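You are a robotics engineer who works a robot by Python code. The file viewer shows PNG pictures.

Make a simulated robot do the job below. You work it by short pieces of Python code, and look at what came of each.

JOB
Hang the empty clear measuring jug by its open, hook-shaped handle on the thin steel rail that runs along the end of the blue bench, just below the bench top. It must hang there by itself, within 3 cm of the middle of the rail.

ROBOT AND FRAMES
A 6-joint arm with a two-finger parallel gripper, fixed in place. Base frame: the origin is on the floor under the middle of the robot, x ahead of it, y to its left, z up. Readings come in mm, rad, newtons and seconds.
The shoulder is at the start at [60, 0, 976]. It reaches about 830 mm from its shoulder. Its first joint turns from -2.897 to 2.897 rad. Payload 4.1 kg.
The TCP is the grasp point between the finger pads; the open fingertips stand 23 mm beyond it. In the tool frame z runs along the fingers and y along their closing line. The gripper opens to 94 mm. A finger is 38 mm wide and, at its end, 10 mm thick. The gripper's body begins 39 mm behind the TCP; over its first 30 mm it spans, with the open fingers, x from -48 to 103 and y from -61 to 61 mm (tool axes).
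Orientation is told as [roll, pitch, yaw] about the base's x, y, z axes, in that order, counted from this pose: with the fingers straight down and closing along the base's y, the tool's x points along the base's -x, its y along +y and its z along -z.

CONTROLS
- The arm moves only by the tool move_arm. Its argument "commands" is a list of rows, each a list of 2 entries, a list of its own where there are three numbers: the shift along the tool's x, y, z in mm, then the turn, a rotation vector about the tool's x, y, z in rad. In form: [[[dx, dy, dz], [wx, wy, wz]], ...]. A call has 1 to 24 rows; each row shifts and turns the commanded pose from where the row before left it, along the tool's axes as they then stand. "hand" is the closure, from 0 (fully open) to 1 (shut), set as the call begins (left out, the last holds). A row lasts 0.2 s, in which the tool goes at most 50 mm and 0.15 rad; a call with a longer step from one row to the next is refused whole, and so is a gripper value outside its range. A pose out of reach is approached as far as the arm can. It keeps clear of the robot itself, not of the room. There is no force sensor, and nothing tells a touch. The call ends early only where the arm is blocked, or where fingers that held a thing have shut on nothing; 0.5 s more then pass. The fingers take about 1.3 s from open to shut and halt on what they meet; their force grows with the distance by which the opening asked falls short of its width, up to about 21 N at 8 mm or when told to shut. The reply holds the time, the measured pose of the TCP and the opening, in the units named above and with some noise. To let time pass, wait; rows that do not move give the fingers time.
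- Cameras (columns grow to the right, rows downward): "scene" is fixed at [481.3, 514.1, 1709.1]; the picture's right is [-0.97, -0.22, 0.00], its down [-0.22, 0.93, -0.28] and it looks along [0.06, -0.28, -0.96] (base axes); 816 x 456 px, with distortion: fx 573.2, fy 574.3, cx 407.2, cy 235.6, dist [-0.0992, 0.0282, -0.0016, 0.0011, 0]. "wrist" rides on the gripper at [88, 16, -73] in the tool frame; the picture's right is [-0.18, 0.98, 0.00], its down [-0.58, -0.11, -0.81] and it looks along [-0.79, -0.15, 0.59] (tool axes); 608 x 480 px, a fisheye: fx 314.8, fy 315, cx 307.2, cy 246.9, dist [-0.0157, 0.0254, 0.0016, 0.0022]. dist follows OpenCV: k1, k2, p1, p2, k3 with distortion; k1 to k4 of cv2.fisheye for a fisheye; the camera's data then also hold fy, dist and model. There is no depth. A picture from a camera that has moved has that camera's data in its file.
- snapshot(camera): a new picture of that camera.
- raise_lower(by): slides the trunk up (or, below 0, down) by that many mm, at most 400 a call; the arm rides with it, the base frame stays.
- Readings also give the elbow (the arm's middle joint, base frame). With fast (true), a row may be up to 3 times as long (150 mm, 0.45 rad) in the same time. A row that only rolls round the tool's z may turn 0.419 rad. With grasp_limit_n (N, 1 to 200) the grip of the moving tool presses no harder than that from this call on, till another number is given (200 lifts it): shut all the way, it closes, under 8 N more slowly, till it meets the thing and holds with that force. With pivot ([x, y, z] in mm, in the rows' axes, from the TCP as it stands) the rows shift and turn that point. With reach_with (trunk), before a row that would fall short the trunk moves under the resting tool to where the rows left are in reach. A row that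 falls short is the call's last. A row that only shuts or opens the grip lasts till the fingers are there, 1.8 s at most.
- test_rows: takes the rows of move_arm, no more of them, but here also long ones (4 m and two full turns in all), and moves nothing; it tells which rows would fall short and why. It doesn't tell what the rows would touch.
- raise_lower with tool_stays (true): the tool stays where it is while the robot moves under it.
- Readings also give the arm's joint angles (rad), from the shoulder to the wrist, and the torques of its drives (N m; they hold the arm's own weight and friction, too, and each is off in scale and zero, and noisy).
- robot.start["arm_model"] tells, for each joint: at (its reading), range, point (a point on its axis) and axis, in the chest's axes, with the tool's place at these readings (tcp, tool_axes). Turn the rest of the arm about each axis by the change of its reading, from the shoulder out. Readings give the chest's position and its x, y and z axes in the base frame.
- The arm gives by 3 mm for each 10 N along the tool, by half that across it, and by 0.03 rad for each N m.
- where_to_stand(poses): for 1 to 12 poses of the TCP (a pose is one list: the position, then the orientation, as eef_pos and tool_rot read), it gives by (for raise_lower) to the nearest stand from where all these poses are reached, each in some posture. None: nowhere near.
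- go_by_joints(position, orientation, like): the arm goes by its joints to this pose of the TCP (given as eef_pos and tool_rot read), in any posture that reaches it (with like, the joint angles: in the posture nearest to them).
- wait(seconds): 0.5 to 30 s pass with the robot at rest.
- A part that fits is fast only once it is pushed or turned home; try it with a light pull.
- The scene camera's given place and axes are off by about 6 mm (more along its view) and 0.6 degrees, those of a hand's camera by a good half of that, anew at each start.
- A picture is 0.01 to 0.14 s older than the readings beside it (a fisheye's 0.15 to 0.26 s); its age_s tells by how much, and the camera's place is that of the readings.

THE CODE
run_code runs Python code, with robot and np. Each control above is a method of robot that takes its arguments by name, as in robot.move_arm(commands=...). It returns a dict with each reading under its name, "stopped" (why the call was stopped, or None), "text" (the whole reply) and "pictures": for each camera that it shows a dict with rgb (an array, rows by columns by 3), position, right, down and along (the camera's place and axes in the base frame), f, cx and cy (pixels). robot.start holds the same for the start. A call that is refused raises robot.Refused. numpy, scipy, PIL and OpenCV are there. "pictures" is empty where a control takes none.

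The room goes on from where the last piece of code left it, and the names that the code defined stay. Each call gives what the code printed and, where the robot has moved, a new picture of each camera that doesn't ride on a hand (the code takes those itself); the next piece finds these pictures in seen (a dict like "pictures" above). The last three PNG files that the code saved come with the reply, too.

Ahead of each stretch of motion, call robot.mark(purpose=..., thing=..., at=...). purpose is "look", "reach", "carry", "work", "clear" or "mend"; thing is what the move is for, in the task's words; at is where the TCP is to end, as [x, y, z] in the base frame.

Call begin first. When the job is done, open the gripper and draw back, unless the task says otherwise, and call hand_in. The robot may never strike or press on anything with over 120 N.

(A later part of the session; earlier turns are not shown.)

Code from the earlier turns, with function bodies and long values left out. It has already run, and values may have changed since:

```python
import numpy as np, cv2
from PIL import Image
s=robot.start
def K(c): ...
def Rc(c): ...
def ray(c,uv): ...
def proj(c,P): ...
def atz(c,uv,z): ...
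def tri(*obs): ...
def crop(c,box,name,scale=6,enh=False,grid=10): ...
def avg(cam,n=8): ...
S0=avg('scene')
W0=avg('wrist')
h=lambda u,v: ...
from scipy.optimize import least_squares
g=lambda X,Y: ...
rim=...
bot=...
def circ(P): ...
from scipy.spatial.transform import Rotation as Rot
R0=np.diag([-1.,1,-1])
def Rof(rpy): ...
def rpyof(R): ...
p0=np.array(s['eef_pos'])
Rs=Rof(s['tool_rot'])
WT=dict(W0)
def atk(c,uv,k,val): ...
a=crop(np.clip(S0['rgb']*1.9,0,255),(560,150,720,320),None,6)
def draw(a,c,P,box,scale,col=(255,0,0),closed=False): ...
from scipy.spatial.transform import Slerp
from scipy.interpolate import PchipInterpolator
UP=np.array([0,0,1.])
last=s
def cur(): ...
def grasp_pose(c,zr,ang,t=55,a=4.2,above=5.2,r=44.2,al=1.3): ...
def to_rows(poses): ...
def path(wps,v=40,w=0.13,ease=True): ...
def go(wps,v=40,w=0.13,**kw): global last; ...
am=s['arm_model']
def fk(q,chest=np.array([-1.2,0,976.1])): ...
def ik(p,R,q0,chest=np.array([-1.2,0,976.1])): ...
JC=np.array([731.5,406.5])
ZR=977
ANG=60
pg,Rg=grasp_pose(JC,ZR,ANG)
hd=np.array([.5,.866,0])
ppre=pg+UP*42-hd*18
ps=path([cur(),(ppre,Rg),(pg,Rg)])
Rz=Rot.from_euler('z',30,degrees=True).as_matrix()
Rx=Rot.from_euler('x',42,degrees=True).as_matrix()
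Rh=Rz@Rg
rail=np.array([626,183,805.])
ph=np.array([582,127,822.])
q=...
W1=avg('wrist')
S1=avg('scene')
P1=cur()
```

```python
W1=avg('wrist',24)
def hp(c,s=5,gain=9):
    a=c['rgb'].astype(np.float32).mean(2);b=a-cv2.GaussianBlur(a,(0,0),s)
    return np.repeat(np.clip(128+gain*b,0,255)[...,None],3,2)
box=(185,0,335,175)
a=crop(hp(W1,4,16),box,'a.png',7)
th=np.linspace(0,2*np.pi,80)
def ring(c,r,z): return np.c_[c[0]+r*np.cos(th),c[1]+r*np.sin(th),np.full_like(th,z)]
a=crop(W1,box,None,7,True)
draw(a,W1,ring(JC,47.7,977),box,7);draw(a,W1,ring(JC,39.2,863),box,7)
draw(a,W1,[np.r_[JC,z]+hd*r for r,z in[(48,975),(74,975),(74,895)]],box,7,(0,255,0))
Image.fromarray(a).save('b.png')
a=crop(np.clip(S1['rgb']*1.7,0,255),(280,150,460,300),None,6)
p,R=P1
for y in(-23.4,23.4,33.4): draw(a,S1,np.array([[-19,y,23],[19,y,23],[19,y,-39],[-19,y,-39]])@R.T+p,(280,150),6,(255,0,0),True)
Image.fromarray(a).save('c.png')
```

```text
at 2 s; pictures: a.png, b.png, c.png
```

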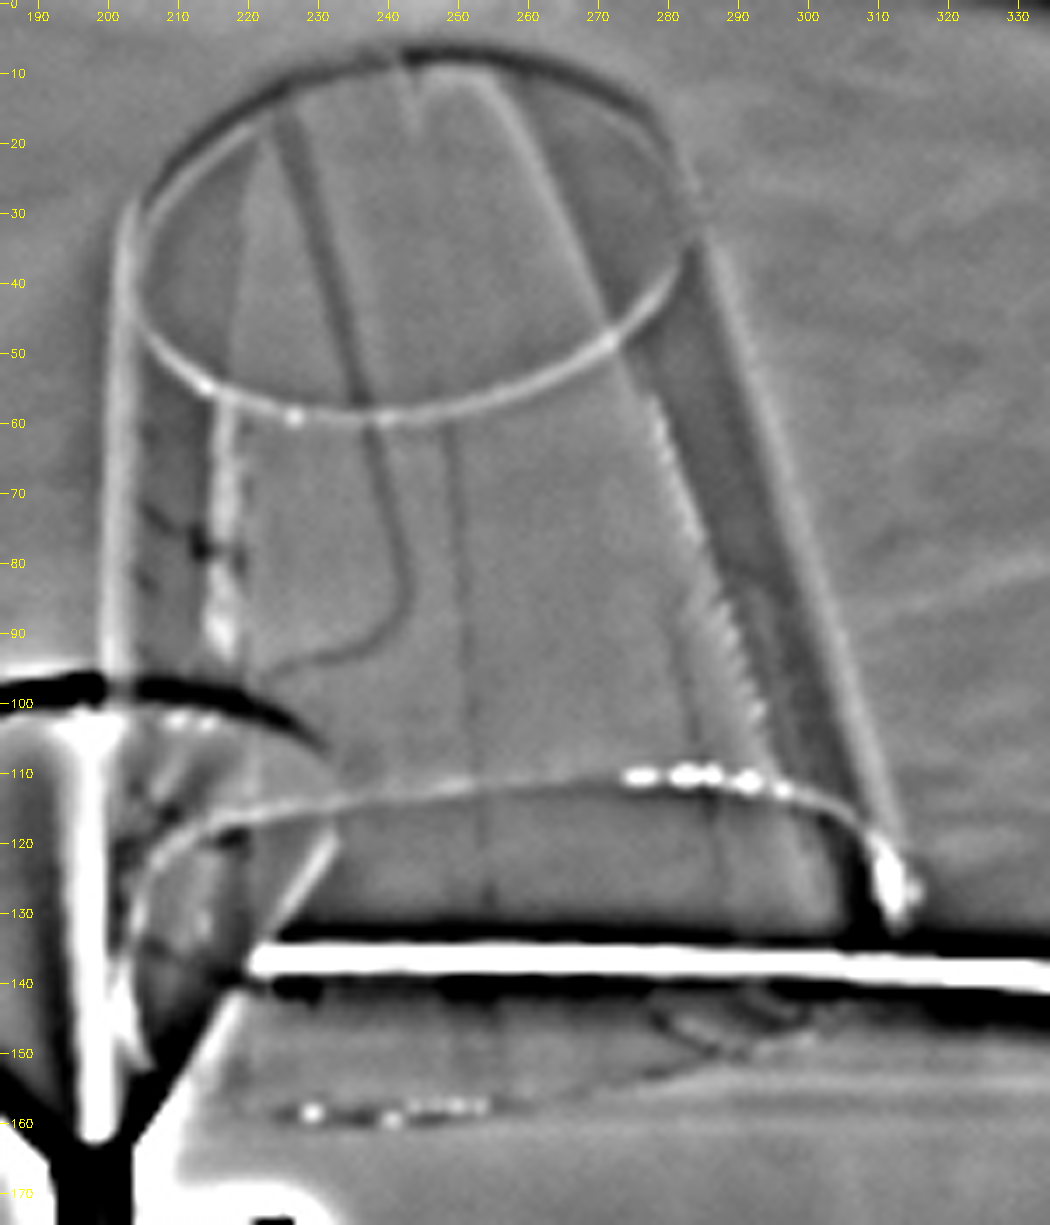

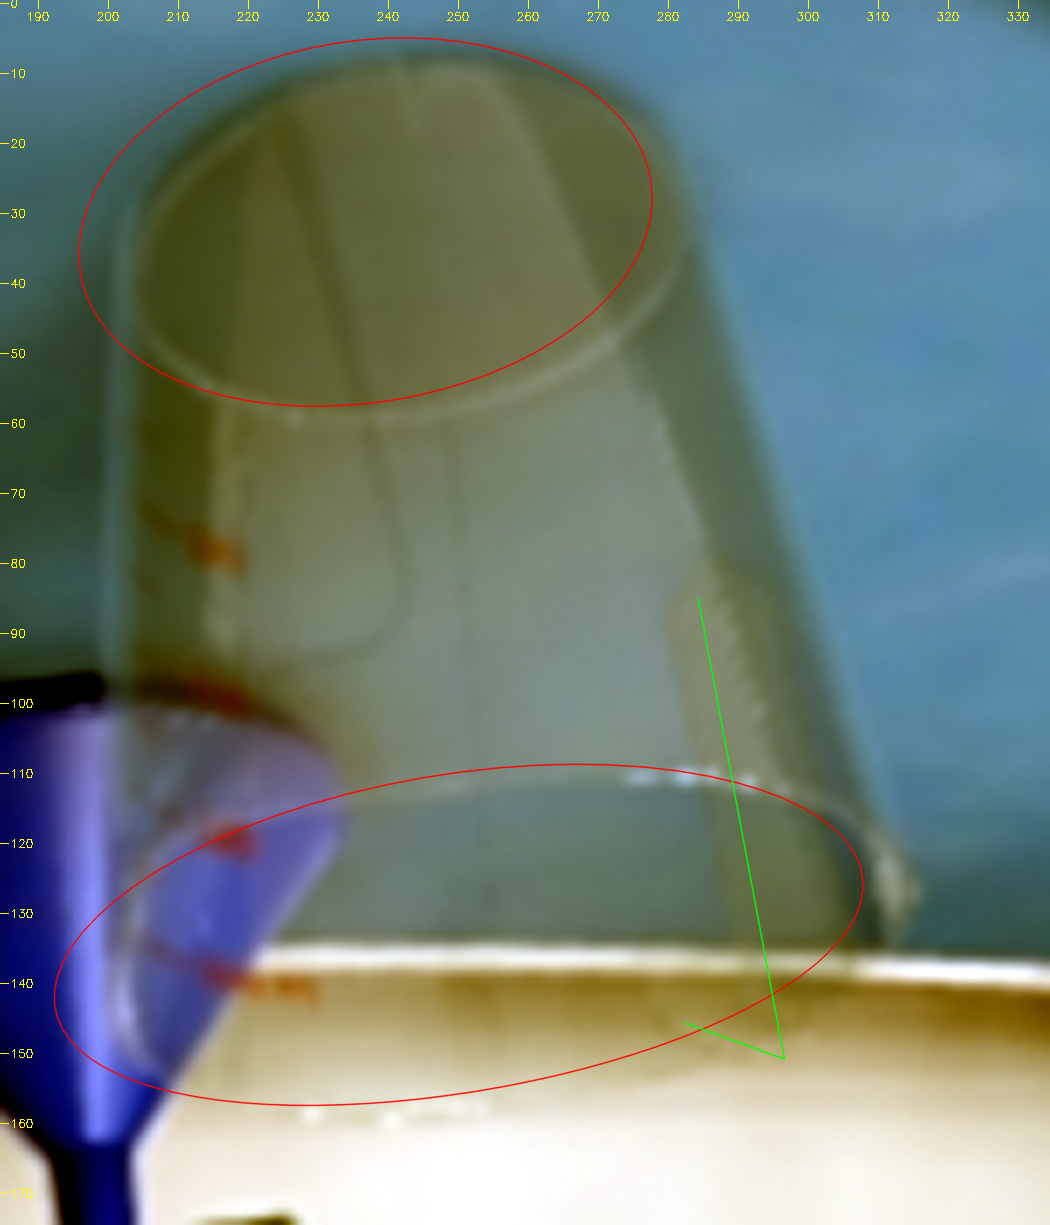

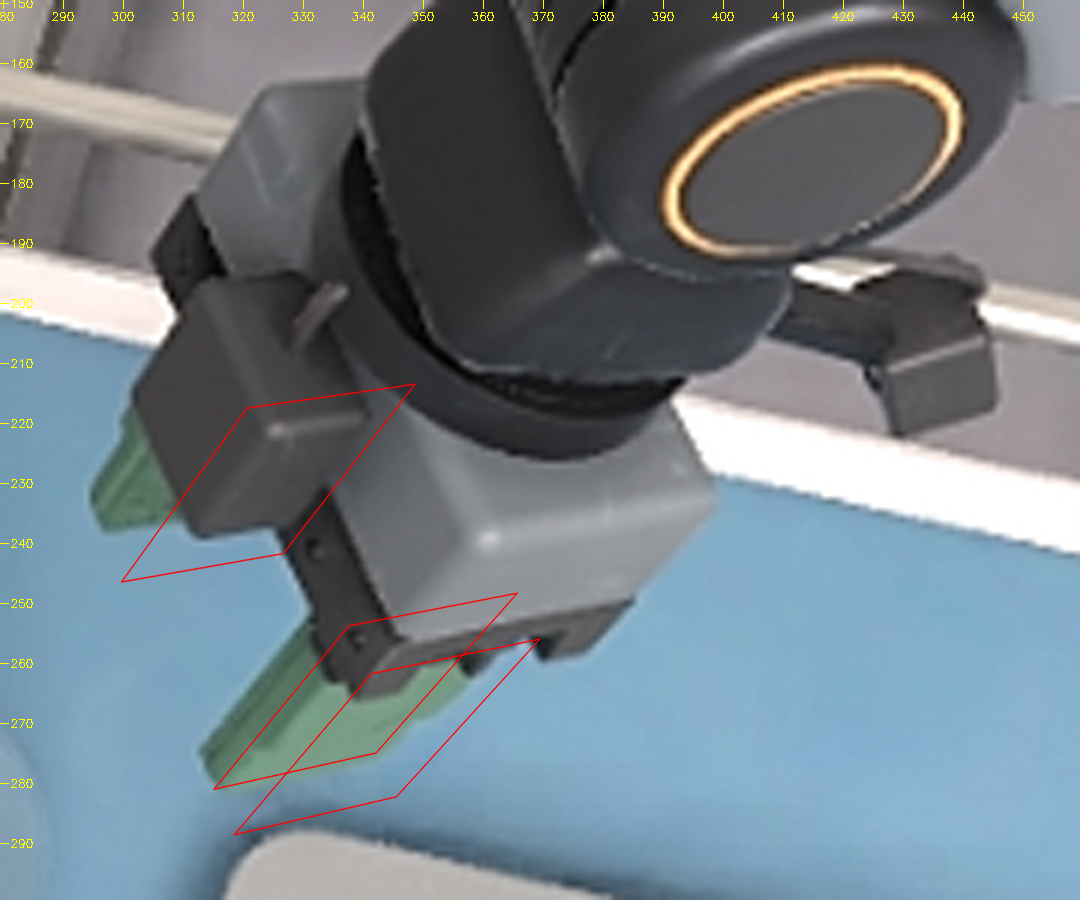

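```python
def sheet(items,name,cols=4,r=14,scale=10):
    ts=[]
    for c,uv,lab in items:
        x,y=int(round(uv[0])),int(round(uv[1]));H,Wd=c['rgb'].shape[:2]
        x=min(max(x,r),Wd-r);y=min(max(y,r),H-r)
        b=(x-r,y-r,x+r,y+r);a=c['rgb'][b[1]:b[3],b[0]:b[2]].astype(np.float32)
        a=(a-a.min())/(a.max()-a.min())*255
        a=np.ascontiguousarray(np.clip(cv2.resize(a,None,fx=scale,fy=scale,interpolation=cv2.INTER_CUBIC),0,255).astype(np.uint8))
        q=((np.array(uv)-b[:2]+.5)*scale).round().astype(int)
        cv2.drawMarker(a,(int(q[0]),int(q[1])),(255,0,0),cv2.MARKER_CROSS,20,1);cv2.putText(a,lab,(4,14),0,.5,(255,255,0))
        ts.append(a)
    while len(ts)%cols: ts.append(np.zeros_like(ts[0]))
    Image.fromarray(np.vstack([np.hstack(ts[i:i+cols]) for i in range(0,len(ts),cols)])).save(name)
it=[(S0,(549.4,261.8),'S blue'),(W0,h(544,116),'W0 blue'),(S0,(498.2,212.3),'S railn'),(W0,h(464,231),'W0 railn'),
(S0,h(484,314),'S railf'),(W0,h(606,565),'W0 railf'),(W1,h(87,136),'W1 railf'),(S0,h(888,796),'S disp'),
(W0,h(967,277),'W0 disp'),(S0,h(854,788),'S disp2'),(W0,h(962,306),'W0 disp2'),(S0,h(345,422),'S tab'),(W1,h(278,242),'W1 tab'),(S1,(312.7,275),'S1 tip+'),(S1,(297,238),'S1 tip-'),(S0,h(320,352),'post')]
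sheet(it,'a.png')
it=[(W0,h(350,372),'W0 L+'),(W0,h(420,478),'W0 L-'),(W0,h(835,291),'W0 R+'),(W0,h(823,420),'W0 R-'),(W1,h(453,348),'W1 L+'),(W1,h(511,464),'W1 L-'),(W1,h(708,305),'W1 R+'),(W1,h(210,274),'W1 post')]
sheet(it,'b.png')
```

```text
at 2 s; pictures: a.png, b.png
```

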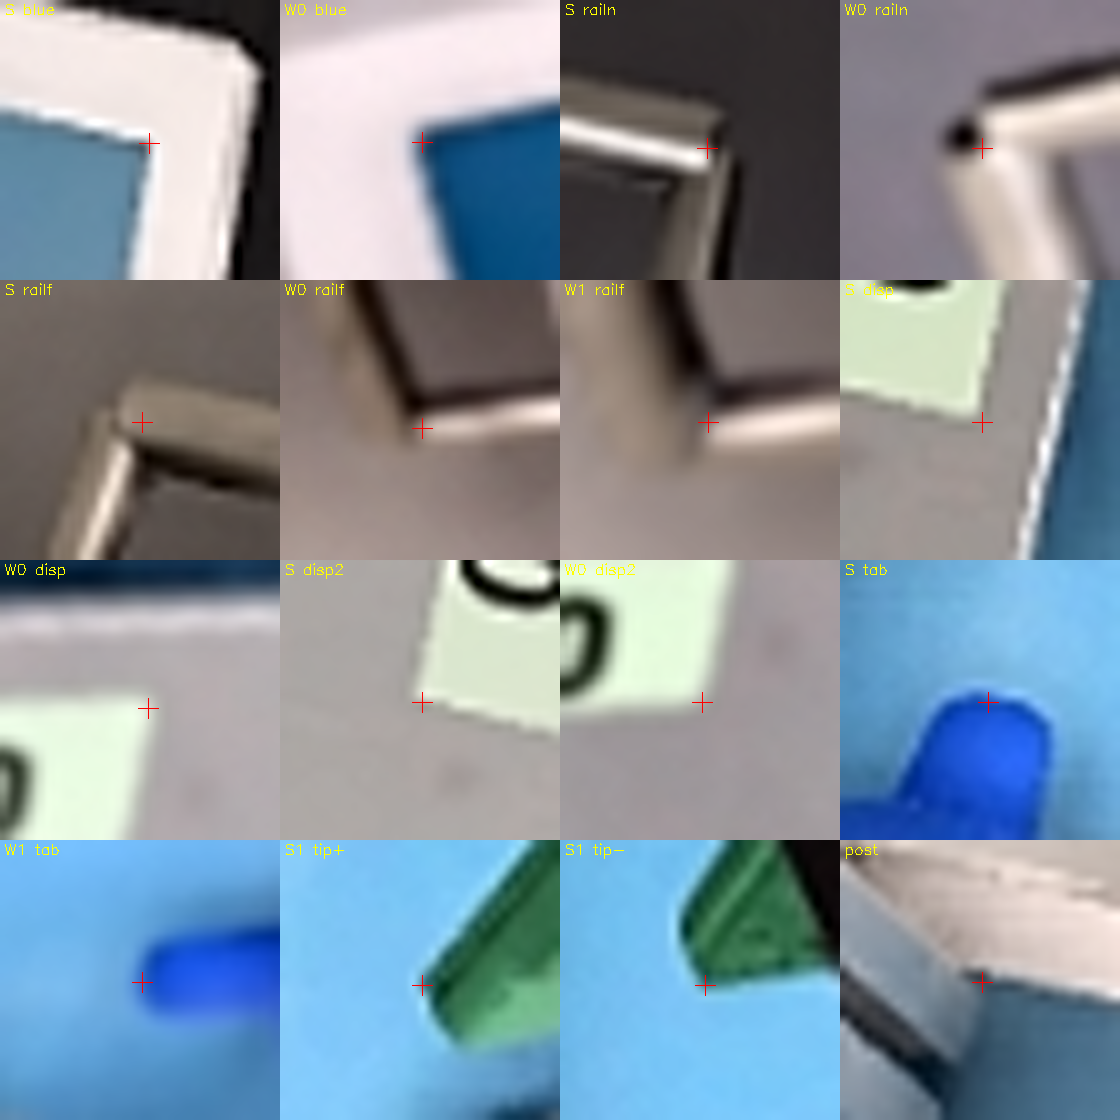

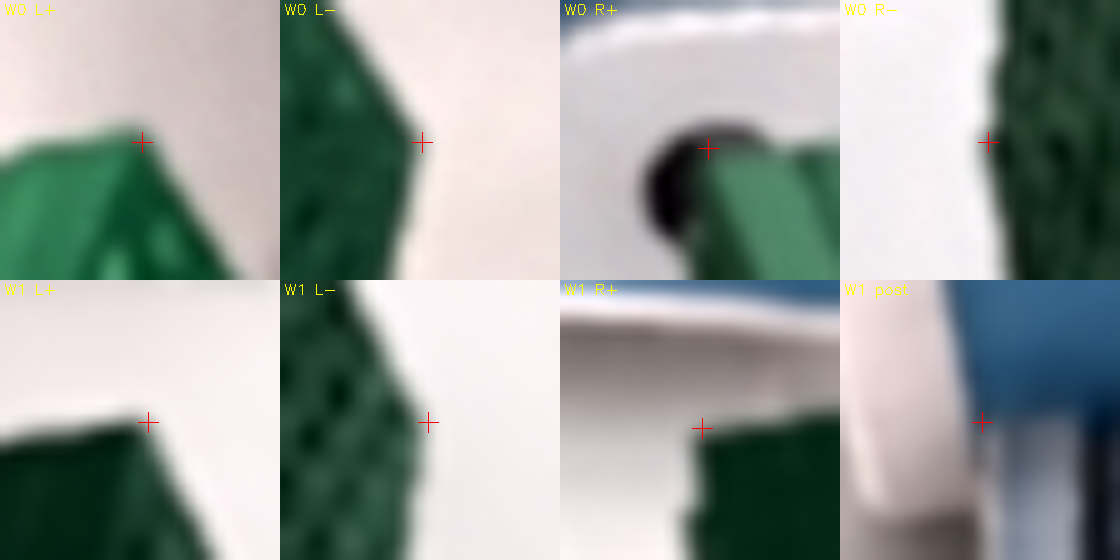

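```python
P0=(p0,Rs)
g1=lambda X,Y:(185+X/7-.5,Y/7-.5)
rimW=[g1(*p) for p in [(640,776),(690,775),(748,780),(783,790),(845,815),(890,880),(655,1075),(560,1095),(460,1105),(392,1116),(312,1113),(124,1005)]]
botW=[g1(*p) for p in [(207,386),(295,416),(390,418),(500,398),(610,342),(670,285),(150,335),(152,228),(210,160)]]
views={'W0':(W0,P0),'W1':(W1,P1)}
LM={'blue':[('S',(549.4,261.9)),('W0',(271.0,56.8))],
'railn':[('S',(498.0,212.6)),('W0',(231.6,114.6))],
'railf':[('S',(240.0,156.8)),('W0',(300.8,281.2)),('W1',(40.6,67.5))],
'disp':[('S',(443.1,397.4)),('W0',(483.5,136.9))],
'disp2':[('S',(426.1,393.6)),('W0',(480.7,152.6))],
'tab':[('S',(173.0,210.2)),('W1',(138.8,120.8))],
'post':[('S',(158.0,174.5)),('W1',(103.8,136.5))]}
LMs={'tab':1.5,'post':1.5,'railf':.9}
ringobs=[('S','rim',rim),('S','bot',bot),('W1','rim',rimW),('W1','bot',botW)]
fing=[('W0',P0,94.3,1,-1,(174.4,184.5)),('W0',P0,94.3,-1,-1,(209.9,238.7)),('W0',P0,94.3,1,1,(416.5,145.3)),('W0',P0,94.3,-1,1,(410.8,210)),
('W1',P1,46.8,1,-1,(225.9,173.3)),('W1',P1,46.8,-1,-1,(254.9,231.7)),('W1',P1,46.8,1,1,(352.8,152.8)),
('S',P1,46.8,-1,1,(312.9,275)),('S',P1,46.8,-1,-1,(296.9,238.2))]
def cams(x):
    C={}
    c=dict(S0);M=Rot.from_rotvec(x[3:6]).as_matrix();c['position']=S0['position']+x[:3]
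    for k in('right','down','along'): c[k]=M@S0[k]
    C['S']=c
    for n,(w_,P) in views.items(): C[n]=wcam(w_,P,x)
    return C
def wcam(w_,P,x):
    c=dict(w_);M=Rot.from_rotvec(P[1]@x[9:12]).as_matrix();c['position']=P[0]+P[1]@(np.array([88,16,-73.])+x[6:9])
    for k in('right','down','along'): c[k]=M@w_[k]
    return c
names=list(LM)
def res(x):
    C=cams(x);r=[x[:3]/[5,5,8],x[3:6]/.008,x[6:9]/3,x[9:12]/.005]
    jx,jy,zr,rr,zb,rb,xf,zf,yf,zt=x[12:22]
    r.append([(xf-18.7)/.7,(zf-22)/2,yf/1,(zb-zt-2.5)/1.5])
    L={n:x[22+3*i:25+3*i] for i,n in enumerate(names)}
    for n in names:
        for v,uv in LM[n]: r.append((proj(C[v],L[n])[0]-uv)/LMs.get(n,.6))
    r.append([(L['blue'][2]-zt)/.3,(L['post'][2]-zt)/.5,(L['railn'][2]-L['railf'][2])/.3,(L['disp'][2]-L['disp2'][2])/.3])
    for v,k,pts in ringobs:
        z,ra=(zr,rr) if k=='rim' else (zb,rb)
        r.append([(np.linalg.norm(atz(C[v],p,z)[:2]-[jx,jy])-ra)/1.2 for p in pts])
    for v,P,wd,sx,sy,uv in fing:
        r.append((proj(C[v],P[0]+P[1]@[sx*xf,sy*(wd/2+yf),zf])[0]-uv)/(.7 if v=='S' else 1.2))
    return np.concatenate(r)
C=cams(np.zeros(12))
x0=np.r_[np.zeros(12),731,410,977,47.7,863,39,18.7,22,0,860,np.concatenate([tri(*[(C[v],uv) for v,uv in LM[n]])[0] for n in names])]
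sol=least_squares(res,x0,x_scale='jac');X=sol.x;sd=np.sqrt(np.diag(np.linalg.inv(sol.jac.T@sol.jac)))
print(2*sol.cost,len(sol.fun)-len(X));print(X[:12],sd[:12]);print(X[12:22],sd[12:22])
for i,n in enumerate(names): print(n,X[22+3*i:25+3*i],sd[22+3*i:25+3*i])
print(np.round(sol.fun,1))
C=cams(X);JC=X[12:14];ZR=X[14]
for n,p in [('spout',(835,195)),('root',(320,690)),('end',(178,848)),('e1',(290,655)),('e2',(355,725))]:
    d=atz(C['S'],g(*p),ZR-(0 if n=='spout' else 3))[:2]-JC;print(n,np.linalg.norm(d),np.degrees(np.arctan2(d[1],d[0])))
P,e=tri((C['S'],g(368,922)),(C['W1'],g1(715,575)));d=P[:2]-JC;print('tip',P,e,np.linalg.norm(d),np.degrees(np.arctan2(d[1],d[0])))
```

```text
48.6531410137944 71
[-4.16  -1.038 -3.094  0.009  0.002  0.006  2.251  4.984 -1.492 -0.004
  0.004  0.002] [2.799 2.58  2.381 0.003 0.004 0.003 0.779 0.511 1.492 0.003 0.003 0.003]
[724.31  414.778 978.936  47.247 866.171  38.294  18.764  20.325   1.788
 862.786] [1.476 1.124 1.79  0.369 2.577 0.38  0.278 1.594 0.333 2.851]
blue [312.332 269.912 862.758] [0.948 0.925 2.86 ]
railn [398.971 187.262 801.414] [1.317 1.636 3.945]
railf [850.594 192.024 801.406] [3.515 2.041 3.946]
disp [428.884 500.171 882.123] [0.957 1.32  2.623]
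disp2 [453.12  500.747 882.131] [0.988 1.332 2.624]
tab [900.168 324.497 865.622] [4.644 2.078 4.533]
post [946.552 272.371 862.763] [3.946 2.228 2.888]
[-0.8 -0.2 -0.4  1.1  0.3  0.7  0.8  1.7 -0.5 -0.8  0.8  0.4  0.1 -0.8
  1.8  0.6  0.5  0.9 -0.4  0.7 -0.  -0.7  0.5 -0.3 -0.5  0.8  1.   1.2
 -1.2 -0.6 -0.1 -0.4  0.3 -0.1 -0.1 -0.1  0.1 -0.2 -0.   0.2 -0.2  0.1
  0.1  0.3 -0.2  0.4 -0.1 -0.   0.  -0.  -0.1  0.2  0.1  0.5  0.   0.2
 -0.7 -0.3  0.1  0.1 -0.3 -0.3  0.2 -0.  -0.3  0.2  0.   0.3  0.4  0.3
  0.3  0.8  0.6  0.6  0.4  0.3  0.7  0.9  0.4 -0.3 -2.2  1.   0.3 -1.3
  0.8  0.2 -0.6  0.2  0.3 -0.2 -0.3 -0.7 -0.2  0.2 -1.  -1.9  1.  -0.6
  0.4 -1.2 -0.9  0.4 -0.1  1.8 -0.1 -0.2 -0.4 -0.2  0.6 -0.3  0.6  0.
  0.  -0.9]
spout 56.89903183878838 -120.96028072760444
root 45.52875979927056 58.792246846783975
end 75.3137361969965 60.81372092854113
e1 45.875707121896504 49.98032686269486
e2 45.825935525559714 68.23307204692844
tip [762.712 478.929 888.061] [2.0, 2.0] 74.76632819273603 59.09493426821194
at 2 s; pictures: none, as the robot has not moved
```

```python
ANG=59.5;hd=np.array([np.cos(np.radians(ANG)),np.sin(np.radians(ANG)),0]);lf=np.cross(UP,hd)
pg,Rg=grasp_pose(JC,ZR,ANG,t=54,above=6,r=44.0,al=1.3)
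ppre=pg+UP*38-hd*14
robot.mark(purpose='reach',thing='measuring jug',at=pg.round().tolist())
go([(ppre,Rg)],v=40,w=.135)
W2=avg('wrist',24);S2=avg('scene');P2=cur()
views['W2']=(W2,P2);C=cams(X)
a=crop(W2,(0,0,608,480),None,2,grid=50)
Image.fromarray(a).save('a.png')
box=(60,0,420,260)
a=crop(hp(W2,5,14),box,None,3,grid=20)
draw(a,C['W2'],ring(JC,X[15],ZR),box,3)
draw(a,C['W2'],[np.r_[JC,z]+hd*r for r,z in[(48,976),(74,976),(74,888)]],box,3,(0,255,0))
Image.fromarray(a).save('b.png')
crop(np.clip(S2['rgb']*1.7,0,255),(180,200,340,345),'c.png',7);
```

```text
5 rows
t: 3.8
eef_pos: [678.8, 426.6, 1022.9]
tool_rot: [-0.12, -0.94, 1.138]
gripper_width: 46.8
joint angles: [-0.515, 1.002, 0.0, 0.641, 0.606, 0.707, -0.864]
joint torques: [0.47, -22.77, 0.04, -8.5, 0.73, -0.71, -0.07]
elbow: [304.0, 140.7, 1114.8]
joints allow a turn about the tool's z of: [3.84, -2.094]
trunk travel left (down, up): [-406.0, 184.0]
chest position: [-1.2, -0.0, 976.1]
chest axes: [[1.0, 0.0, 0.0], [0.0, 1.0, -0.0001], [0.0, 0.0001, 1.0]]
err [-0.774  0.21  -0.02 ] [0.002 0.002 0.003]
at 4 s; pictures: scene, a.png, b.png, c.png
```

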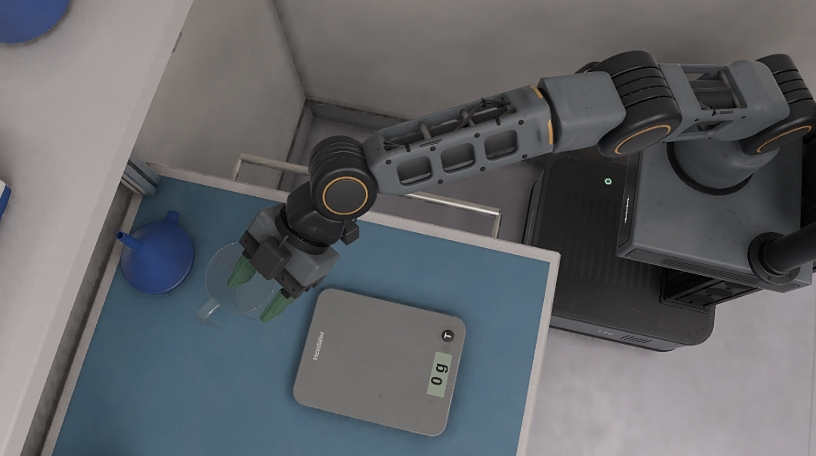

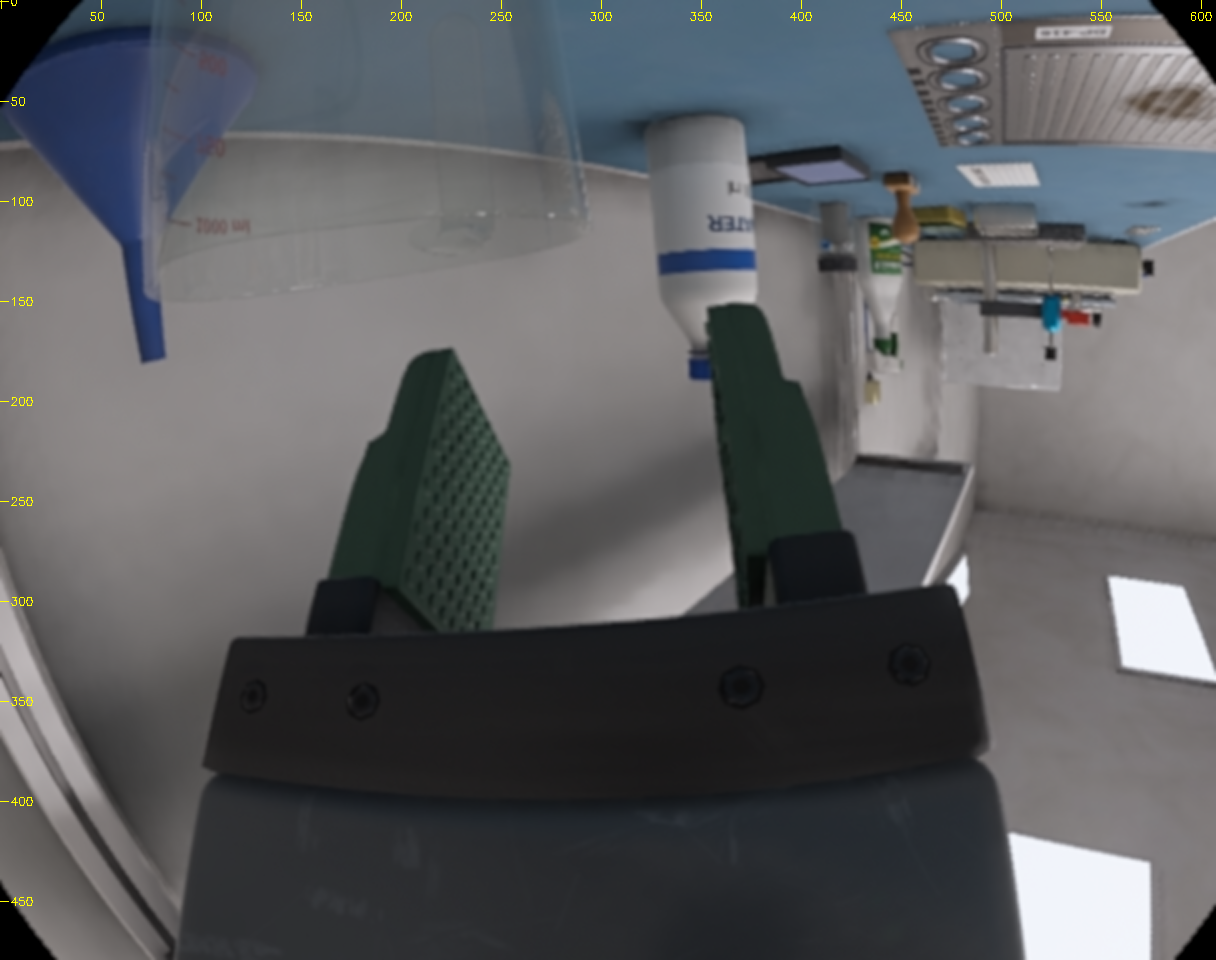

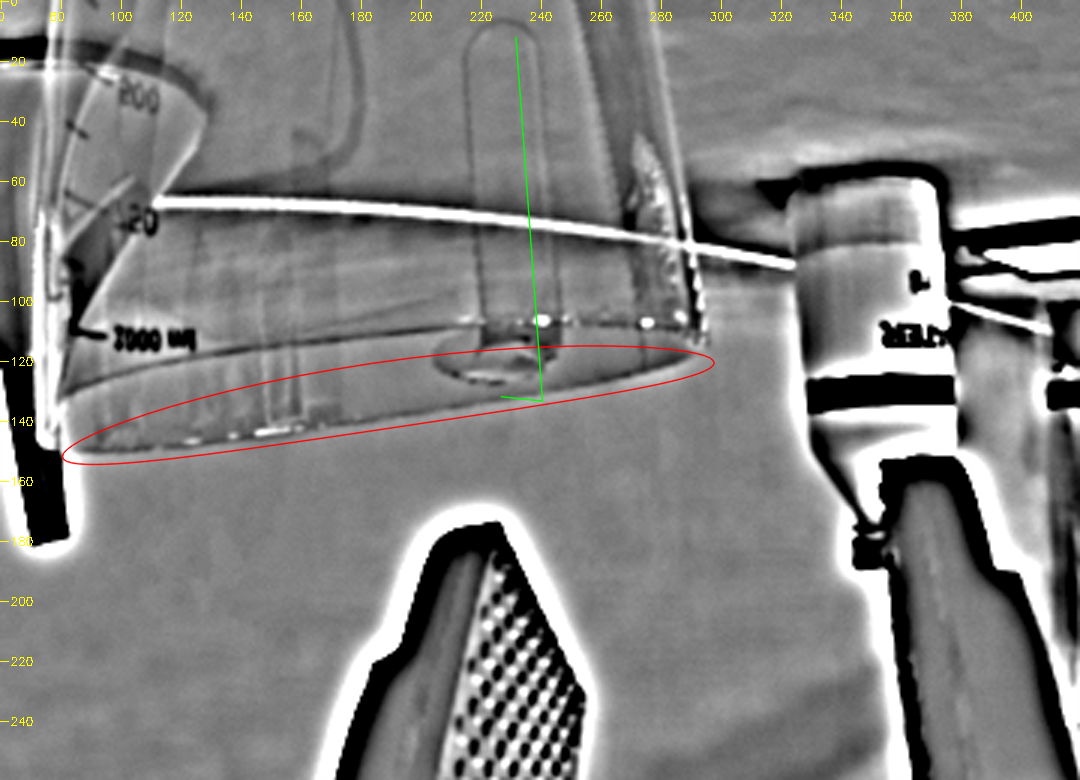

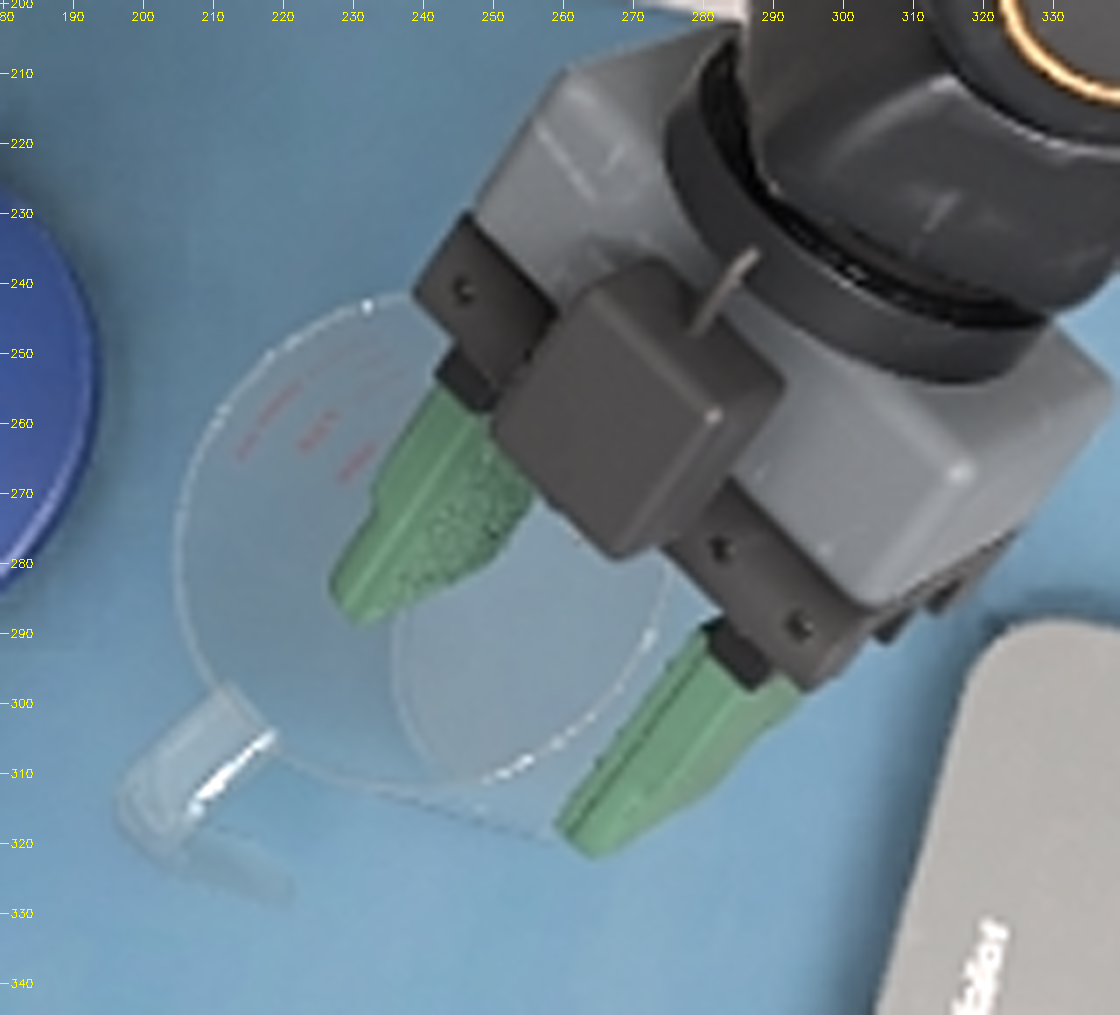

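```python
g2=lambda X,Y:(60+X/3-.5,Y/3-.5)
gs=lambda X,Y:(180+X/7-.5,200+Y/7-.5)
rimW2=[g2(*p) for p in [(465,320),(540,321),(647,323),(650,362),(560,385),(450,405),(277,432),(192,441),(110,450)]]
# which arcs are clear of the spout: far arc and the near arc toward the pinch
pixobs=[('W2',[g2(*p) for p in [(647,323),(600,324),(650,362),(560,385),(450,405),(277,432),(192,441),(110,450)]])]
fing+= [('S',P2,46.8,-1,1,gs(555,826)),('S',P2,46.8,-1,-1,gs(360,629))]
def dcurve(q,p):
    a=q[:-1];b=q[1:];ab=b-a;t=np.clip(((p-a)*ab).sum(1)/(ab**2).sum(1),0,1);c=a+t[:,None]*ab;d=np.linalg.norm(c-p,axis=1);i=d.argmin()
    v=p-a[i]
    return d[i]*np.sign(ab[i,0]*v[1]-ab[i,1]*v[0])
def res2(x):
    C=cams(x);r=[res(x)]
    for v,pts in pixobs:
        q=proj(C[v],ring(x[12:14],x[15],x[14]));r.append([dcurve(q,np.array(p))/1.2 for p in pts])
        r.append([(q[:,0].max()-293)/1.5,(q[:,0].min()-77)/2.5])
    return np.concatenate(r)
sol=least_squares(res2,X,x_scale='jac');X2=sol.x;sd=np.sqrt(np.diag(np.linalg.inv(sol.jac.T@sol.jac)))
print(2*sol.cost,len(sol.fun)-len(X));print(X2[:12]);print(X2[12:22],sd[12:22]);print(np.round(sol.fun[-16:],1))
for i,n in enumerate(names): print(n,X2[22+3*i:25+3*i],sd[22+3*i:25+3*i])
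C=cams(X2);JC2=X2[12:14]
for n,a,b in [('tip',g(368,922),g2(502,25)),('corner',g(195,830),g2(505,365))]:
    P,e=tri((C['S'],a),(C['W2'],b));d=P[:2]-JC2;print(n,P,e,np.linalg.norm(d),np.degrees(np.arctan2(d[1],d[0])))
box=(60,0,320,180)
a=crop(hp(W2,5,14),box,None,5,grid=20)
draw(a,C['W2'],ring(JC2,X2[15],X2[14]),box,5)
Image.fromarray(a).save('b.png');print(C['W2']['position'])
```

```text
69.38512730390019 85
[-5.011  0.314 -2.034  0.009  0.     0.007  2.04   5.166  1.162 -0.004
  0.011  0.003]
[727.709 416.43  973.717  47.544 859.254  38.667  18.824  24.027   1.905
 855.459] [0.796 0.898 0.866 0.318 1.256 0.34  0.271 1.217 0.285 1.736]
[-0.  -0.5  1.1  0.4  0.4 -1.3  0.7 -0.7 -2.  -0.8 -0.3  0.2 -0.2  0.6
  0.  -0. ]
blue [311.717 269.329 855.419] [0.884 0.87  1.752]
railn [399.513 185.041 791.061] [1.267 1.461 2.556]
railf [857.239 189.801 791.051] [2.759 1.848 2.555]
disp [429.292 501.853 875.237] [0.922 1.086 1.724]
disp2 [453.709 502.405 875.241] [0.946 1.1   1.723]
tab [906.007 325.075 857.941] [4.126 2.04  3.907]
post [952.673 272.356 855.427] [3.186 2.177 1.791]
tip [766.866 481.495 879.148] [1.4, 1.4] 75.93915168565405 58.95990631011729
corner [767.343 477.379 963.39 ] [2.4, 2.4] 72.7029808260684 56.96481600352269
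[606.346 340.384 990.757]
at 4 s; pictures: b.png
```

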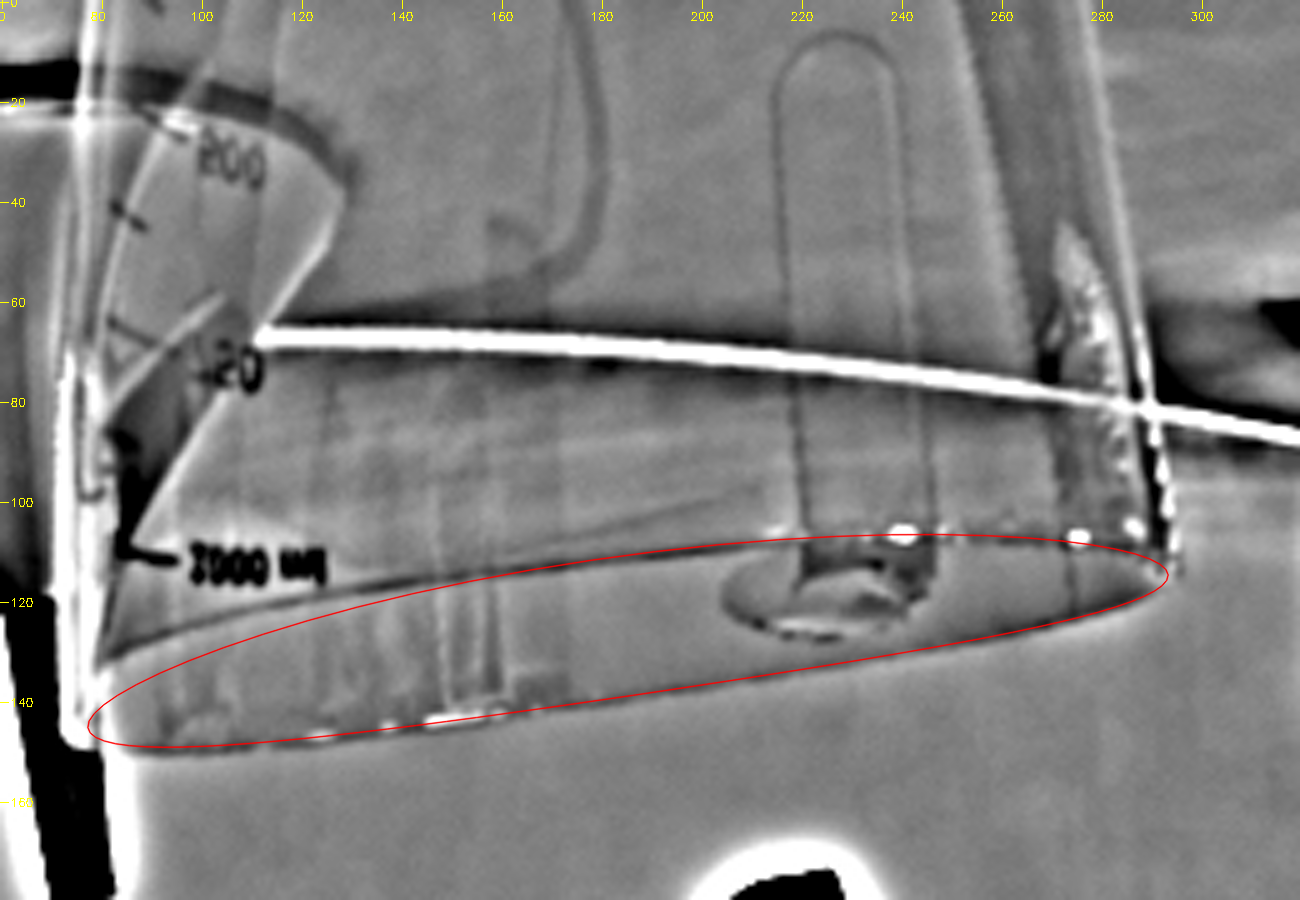

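```python
X=X2;JC=np.array([727.5,416.3]);ZR=974.0;RR=47.5
pg,Rg=grasp_pose(JC,ZR,ANG,t=54,above=6.3,r=44.0,al=0.3)
robot.mark(purpose='reach',thing='measuring jug',at=pg.round().tolist())
go([(pg,Rg)],v=22)
last=robot.move_arm(commands=[[[0,0,0],[0,0,0]]],hand=1,grasp_limit_n=15);print(last['text'])
W3=avg('wrist',24);S3=avg('scene');P3=cur();c3=wcam(W3,P3,X)
box=(0,0,440,330)
a=crop(W3,box,'a.png',3,grid=20)
a=crop(hp(W3,5,14),box,None,3,grid=20)
draw(a,c3,ring(JC,RR,ZR),box,3)
draw(a,c3,[np.r_[JC,z]+hd*r for r,z in[(48,968),(73,968),(75,879)]],box,3,(0,255,0))
Image.fromarray(a).save('b.png')
box=(180,200,340,345)
a=crop(np.clip(S3['rgb']*1.7,0,255),box,None,7);draw(a,C['S'],ring(JC,RR,ZR),box,7);Image.fromarray(a).save('c.png')
```

```text
4 rows
t: 5.1
eef_pos: [690.8, 437.4, 980.5]
tool_rot: [-0.121, -0.94, 1.136]
gripper_width: 46.8
joint angles: [-0.524, 1.126, 0.0, 0.536, 0.611, 0.684, -0.869]
joint torques: [0.17, -22.09, 0.1, -8.86, 0.46, -0.57, 0.03]
elbow: [315.8, 151.0, 1078.9]
joints allow a turn about the tool's z of: [3.84, -2.094]
trunk travel left (down, up): [-406.0, 184.0]
chest position: [-1.2, -0.0, 976.1]
chest axes: [[1.0, 0.0, 0.0], [0.0, 1.0, -0.0001], [0.0, 0.0001, 1.0]]
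err [ 1.457 -1.724  0.217] [ 0.002  0.001 -0.   ]
t: 6.8
eef_pos: [690.0, 438.8, 979.9]
tool_rot: [-0.117, -0.938, 1.134]
gripper_width: 11.3
joint angles: [-0.524, 1.131, 0.0, 0.527, 0.609, 0.688, -0.864]
joint torques: [1.09, -22.81, 0.04, -9.05, 0.7, -0.69, -0.11]
elbow: [319.3, 148.7, 1077.5]
joints allow a turn about the tool's z of: [3.84, -2.094]
trunk travel left (down, up): [-406.0, 184.0]
chest position: [-1.2, 0.1, 976.1]
chest axes: [[1.0, 0.0, 0.0], [0.0, 1.0, -0.0002], [0.0, 0.0002, 1.0]]
at 7 s; pictures: scene, a.png, b.png, c.png
```

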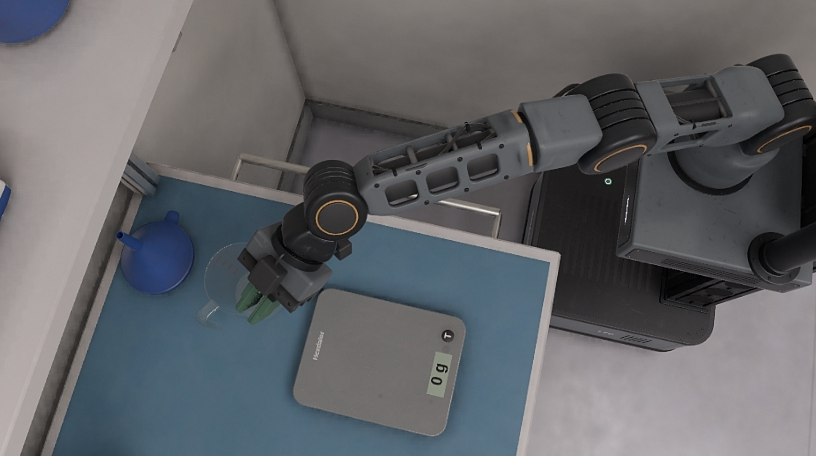

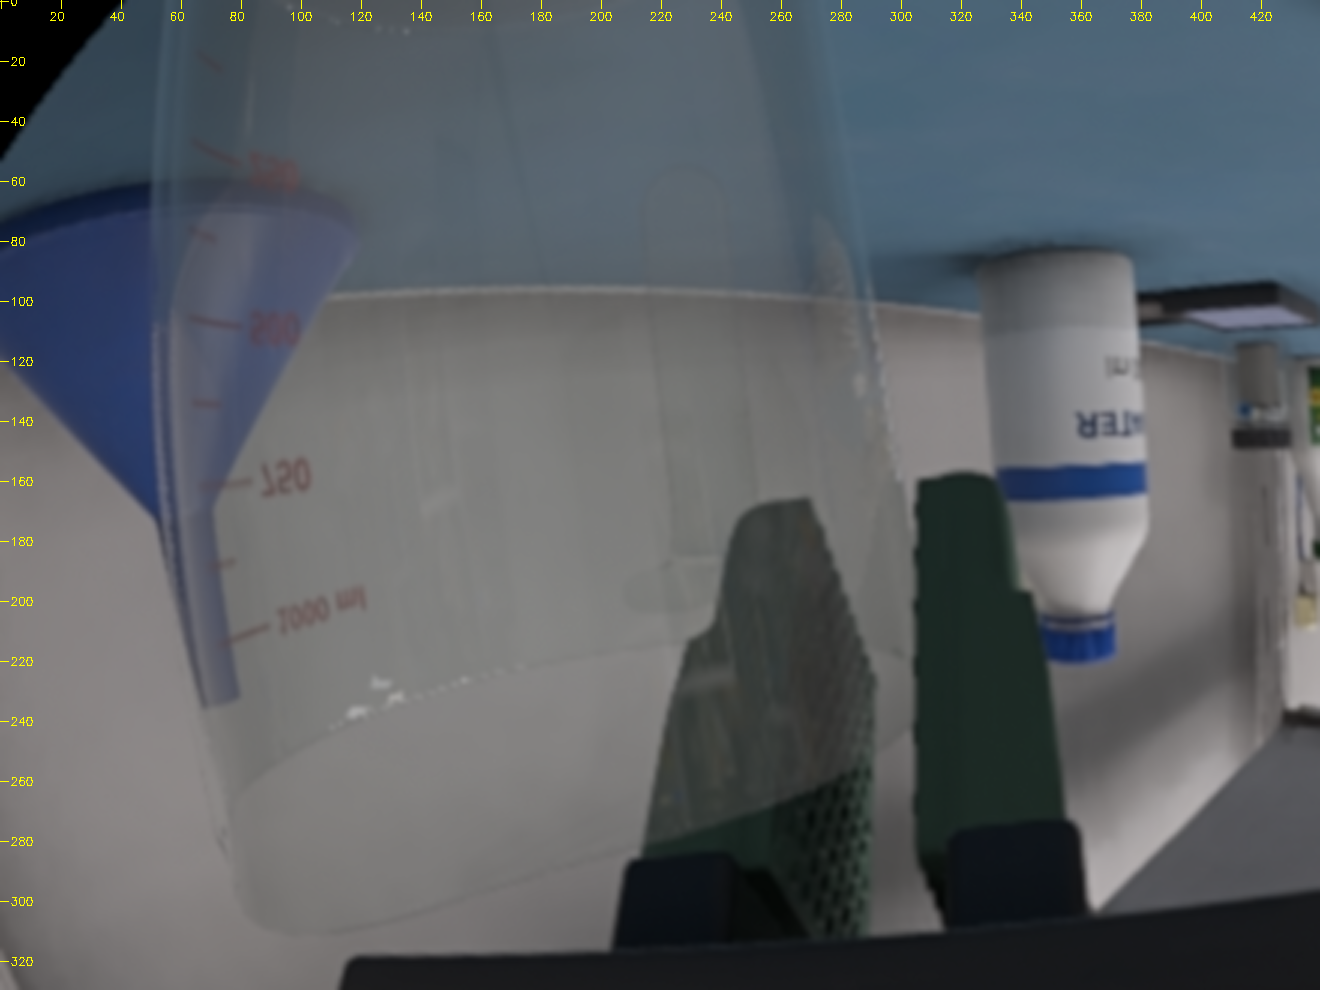

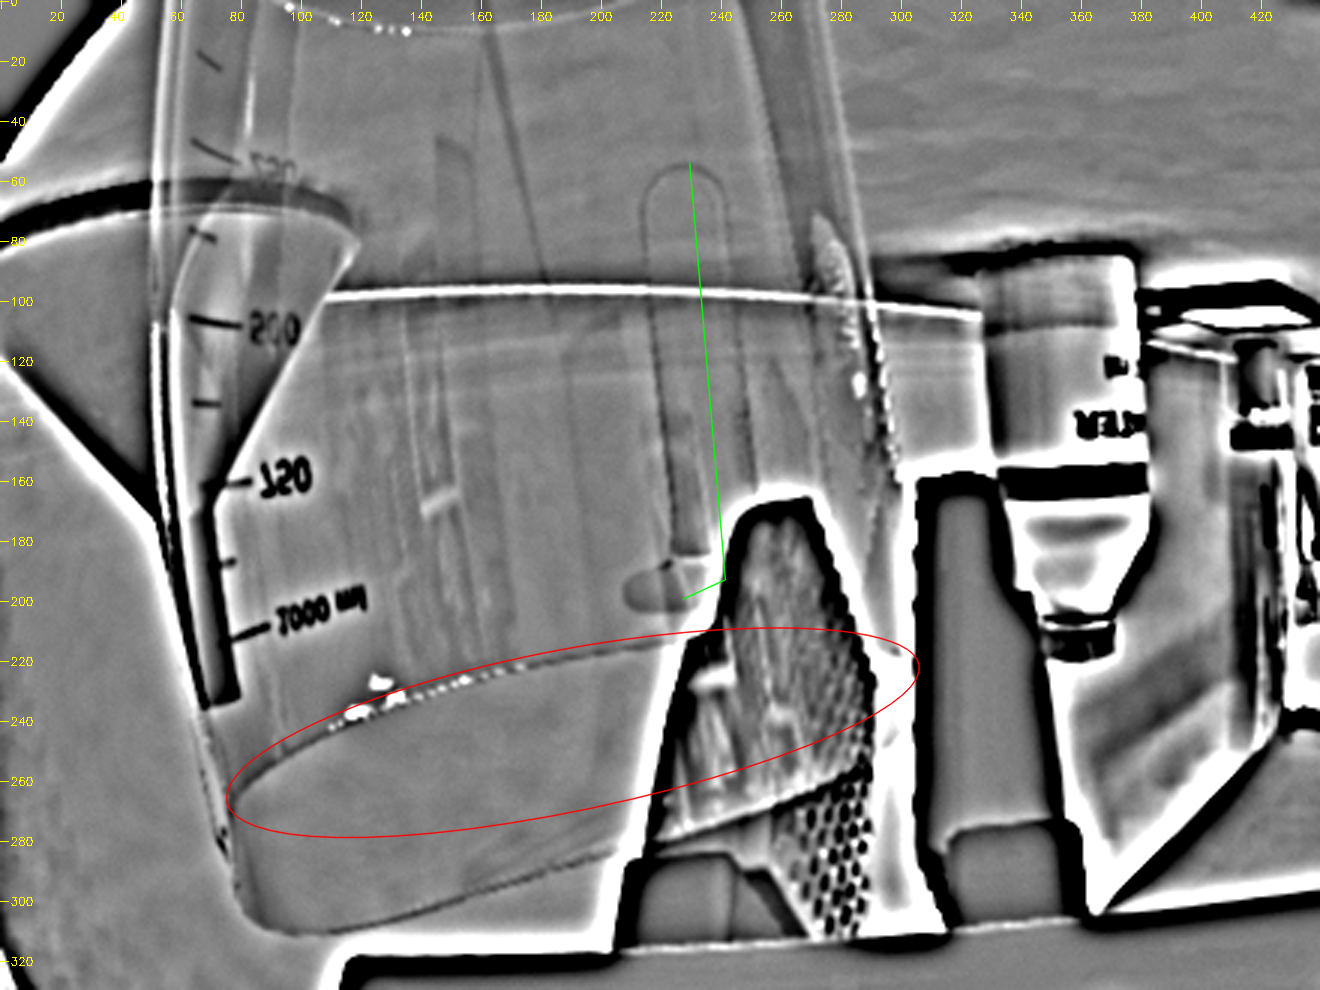

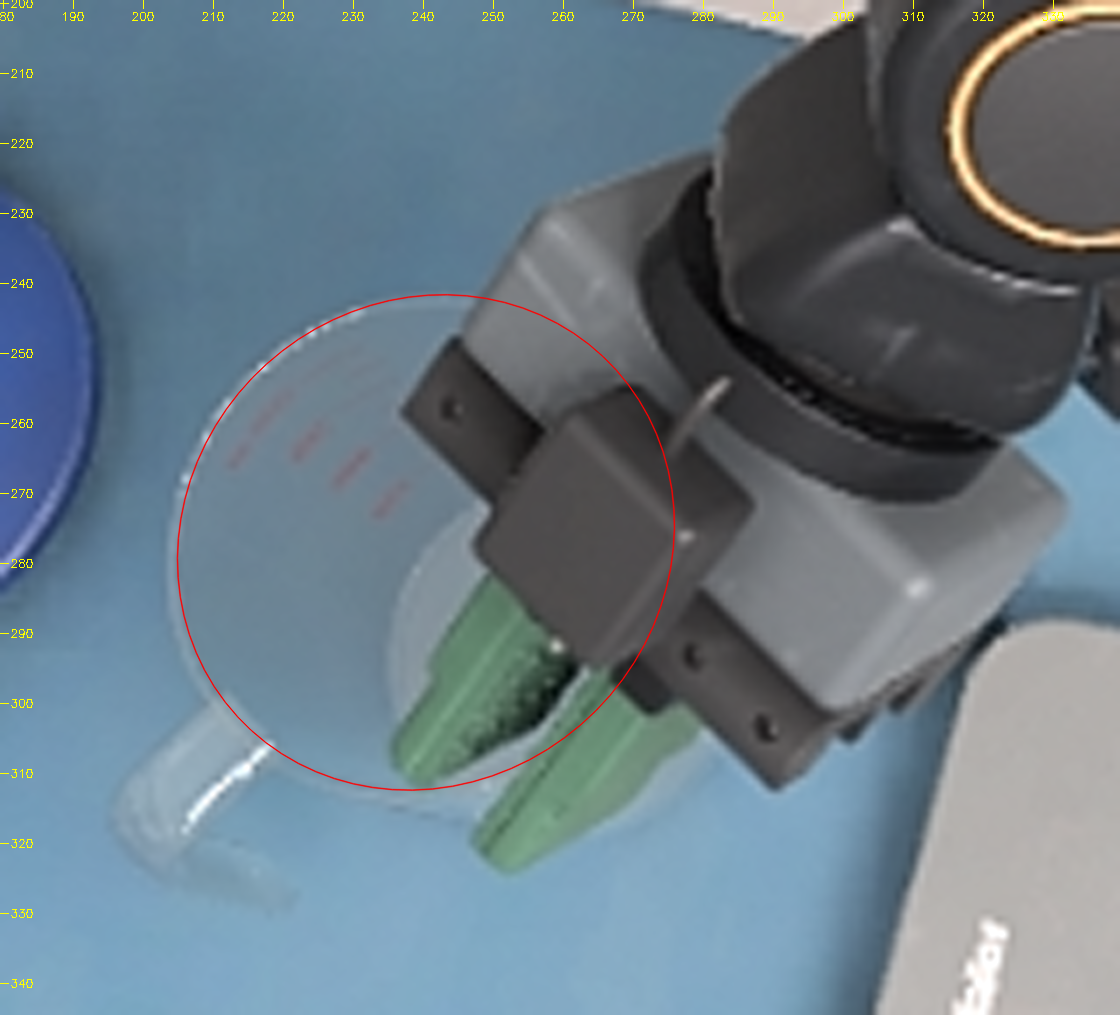

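```python
Jo=P3[1].T@(np.r_[JC+[1,1.3],ZR+.7]-P3[0]);JR=P3[1].T@np.c_[hd,lf,UP]
def Rj(ang,tilt=0):
    A=np.radians(ang);e1=np.array([np.cos(A),np.sin(A),0]);e2=np.cross(UP,e1)
    return Rot.from_rotvec(-e2*np.radians(tilt)).as_matrix()@np.c_[e1,e2,UP]
def tool_for(o,Rjug):
    R=Rjug@JR.T;return np.array(o,float)-R@Jo,R
def jug_of(P): return P[0]+P[1]@Jo,P[1]@JR
RAIL=np.array([628,187.5,792.]);RA=90.5
wps=[tool_for([724,405,1008],Rj(61)),tool_for([696,300,1016],Rj(73)),tool_for([640,155,1003],Rj(88)),tool_for([628.5,131.5,955],Rj(RA))]
for P in path([cur()]+wps,36): print(jug_of(P)[0])
print(robot.test_rows(commands=to_rows(path([cur()]+wps,36)))['text'])
robot.mark(purpose='carry',thing='measuring jug',at=wps[-1][0].round().tolist())
go(wps,v=36)
def jugdraw(a,c,P,box,sc):
    o,R=jug_of(P)
    draw(a,c,ring([0,0],RR,0)@R.T+o,box,sc);draw(a,c,ring([0,0],38.7,-114.5)@R.T+o,box,sc)
    draw(a,c,np.array([[48,0,-6],[73,0,-6],[75,0,-95]])@R.T+o,box,sc,(0,255,0))
def raildraw(a,c,box,sc):
    A=X[25:28];B=X[28:31];draw(a,c,A+np.linspace(0,1,60)[:,None]*(B-A),box,sc,(0,255,255))
W4=avg('wrist',24);S4=avg('scene',16);P4=cur();c4=wcam(W4,P4,X)
box=(0,0,608,480)
crop(W4,box,'a.png',2,grid=50)
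box=(0,0,440,330)
a=crop(hp(W4,5,14),box,None,3,grid=20);jugdraw(a,c4,P4,box,3);Image.fromarray(a).save('b.png')
box=(290,20,450,220)
a=crop(np.clip(S4['rgb']*1.7,0,255),box,None,6);jugdraw(a,C['S'],P4,box,6);raildraw(a,C['S'],box,6);Image.fromarray(a).save('c.png')
```

```text
[728.5 417.6 974.7]
[726.668 412.851 994.645]
[ 721.639  396.813 1010.067]
[ 714.448  368.574 1013.514]
[ 705.567  333.615 1015.414]
[ 696.043  300.137 1016.   ]
[ 685.285  268.101 1015.515]
[ 672.964  234.427 1013.993]
[ 660.318  202.055 1011.344]
[ 648.587  173.924 1007.48 ]
[ 638.999  152.798 1001.969]
[631.627 137.328 973.982]
[628.5 131.5 955. ]
every row is in reach
12 rows
t: 9.7
eef_pos: [584.5, 129.0, 960.0]
tool_rot: [-0.124, -0.936, 1.676]
gripper_width: 11.2
joint angles: [0.026, 0.618, 0.0, 1.503, 1.023, 1.241, -2.11]
joint torques: [0.17, -17.4, 0.22, -7.89, 1.43, 0.3, -0.07]
elbow: [271.0, -4.1, 1209.2]
joints allow a turn about the tool's z of: [5.061, -0.873]
trunk travel left (down, up): [-406.0, 184.0]
chest position: [-1.2, -0.0, 976.1]
chest axes: [[1.0, 0.0, 0.0], [0.0, 1.0, -0.0001], [0.0, 0.0001, 1.0]]
err [-0.08  -0.843 -0.2  ] [-0.002 -0.004 -0.005]
at 10 s; pictures: scene, a.png, b.png, c.png
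```

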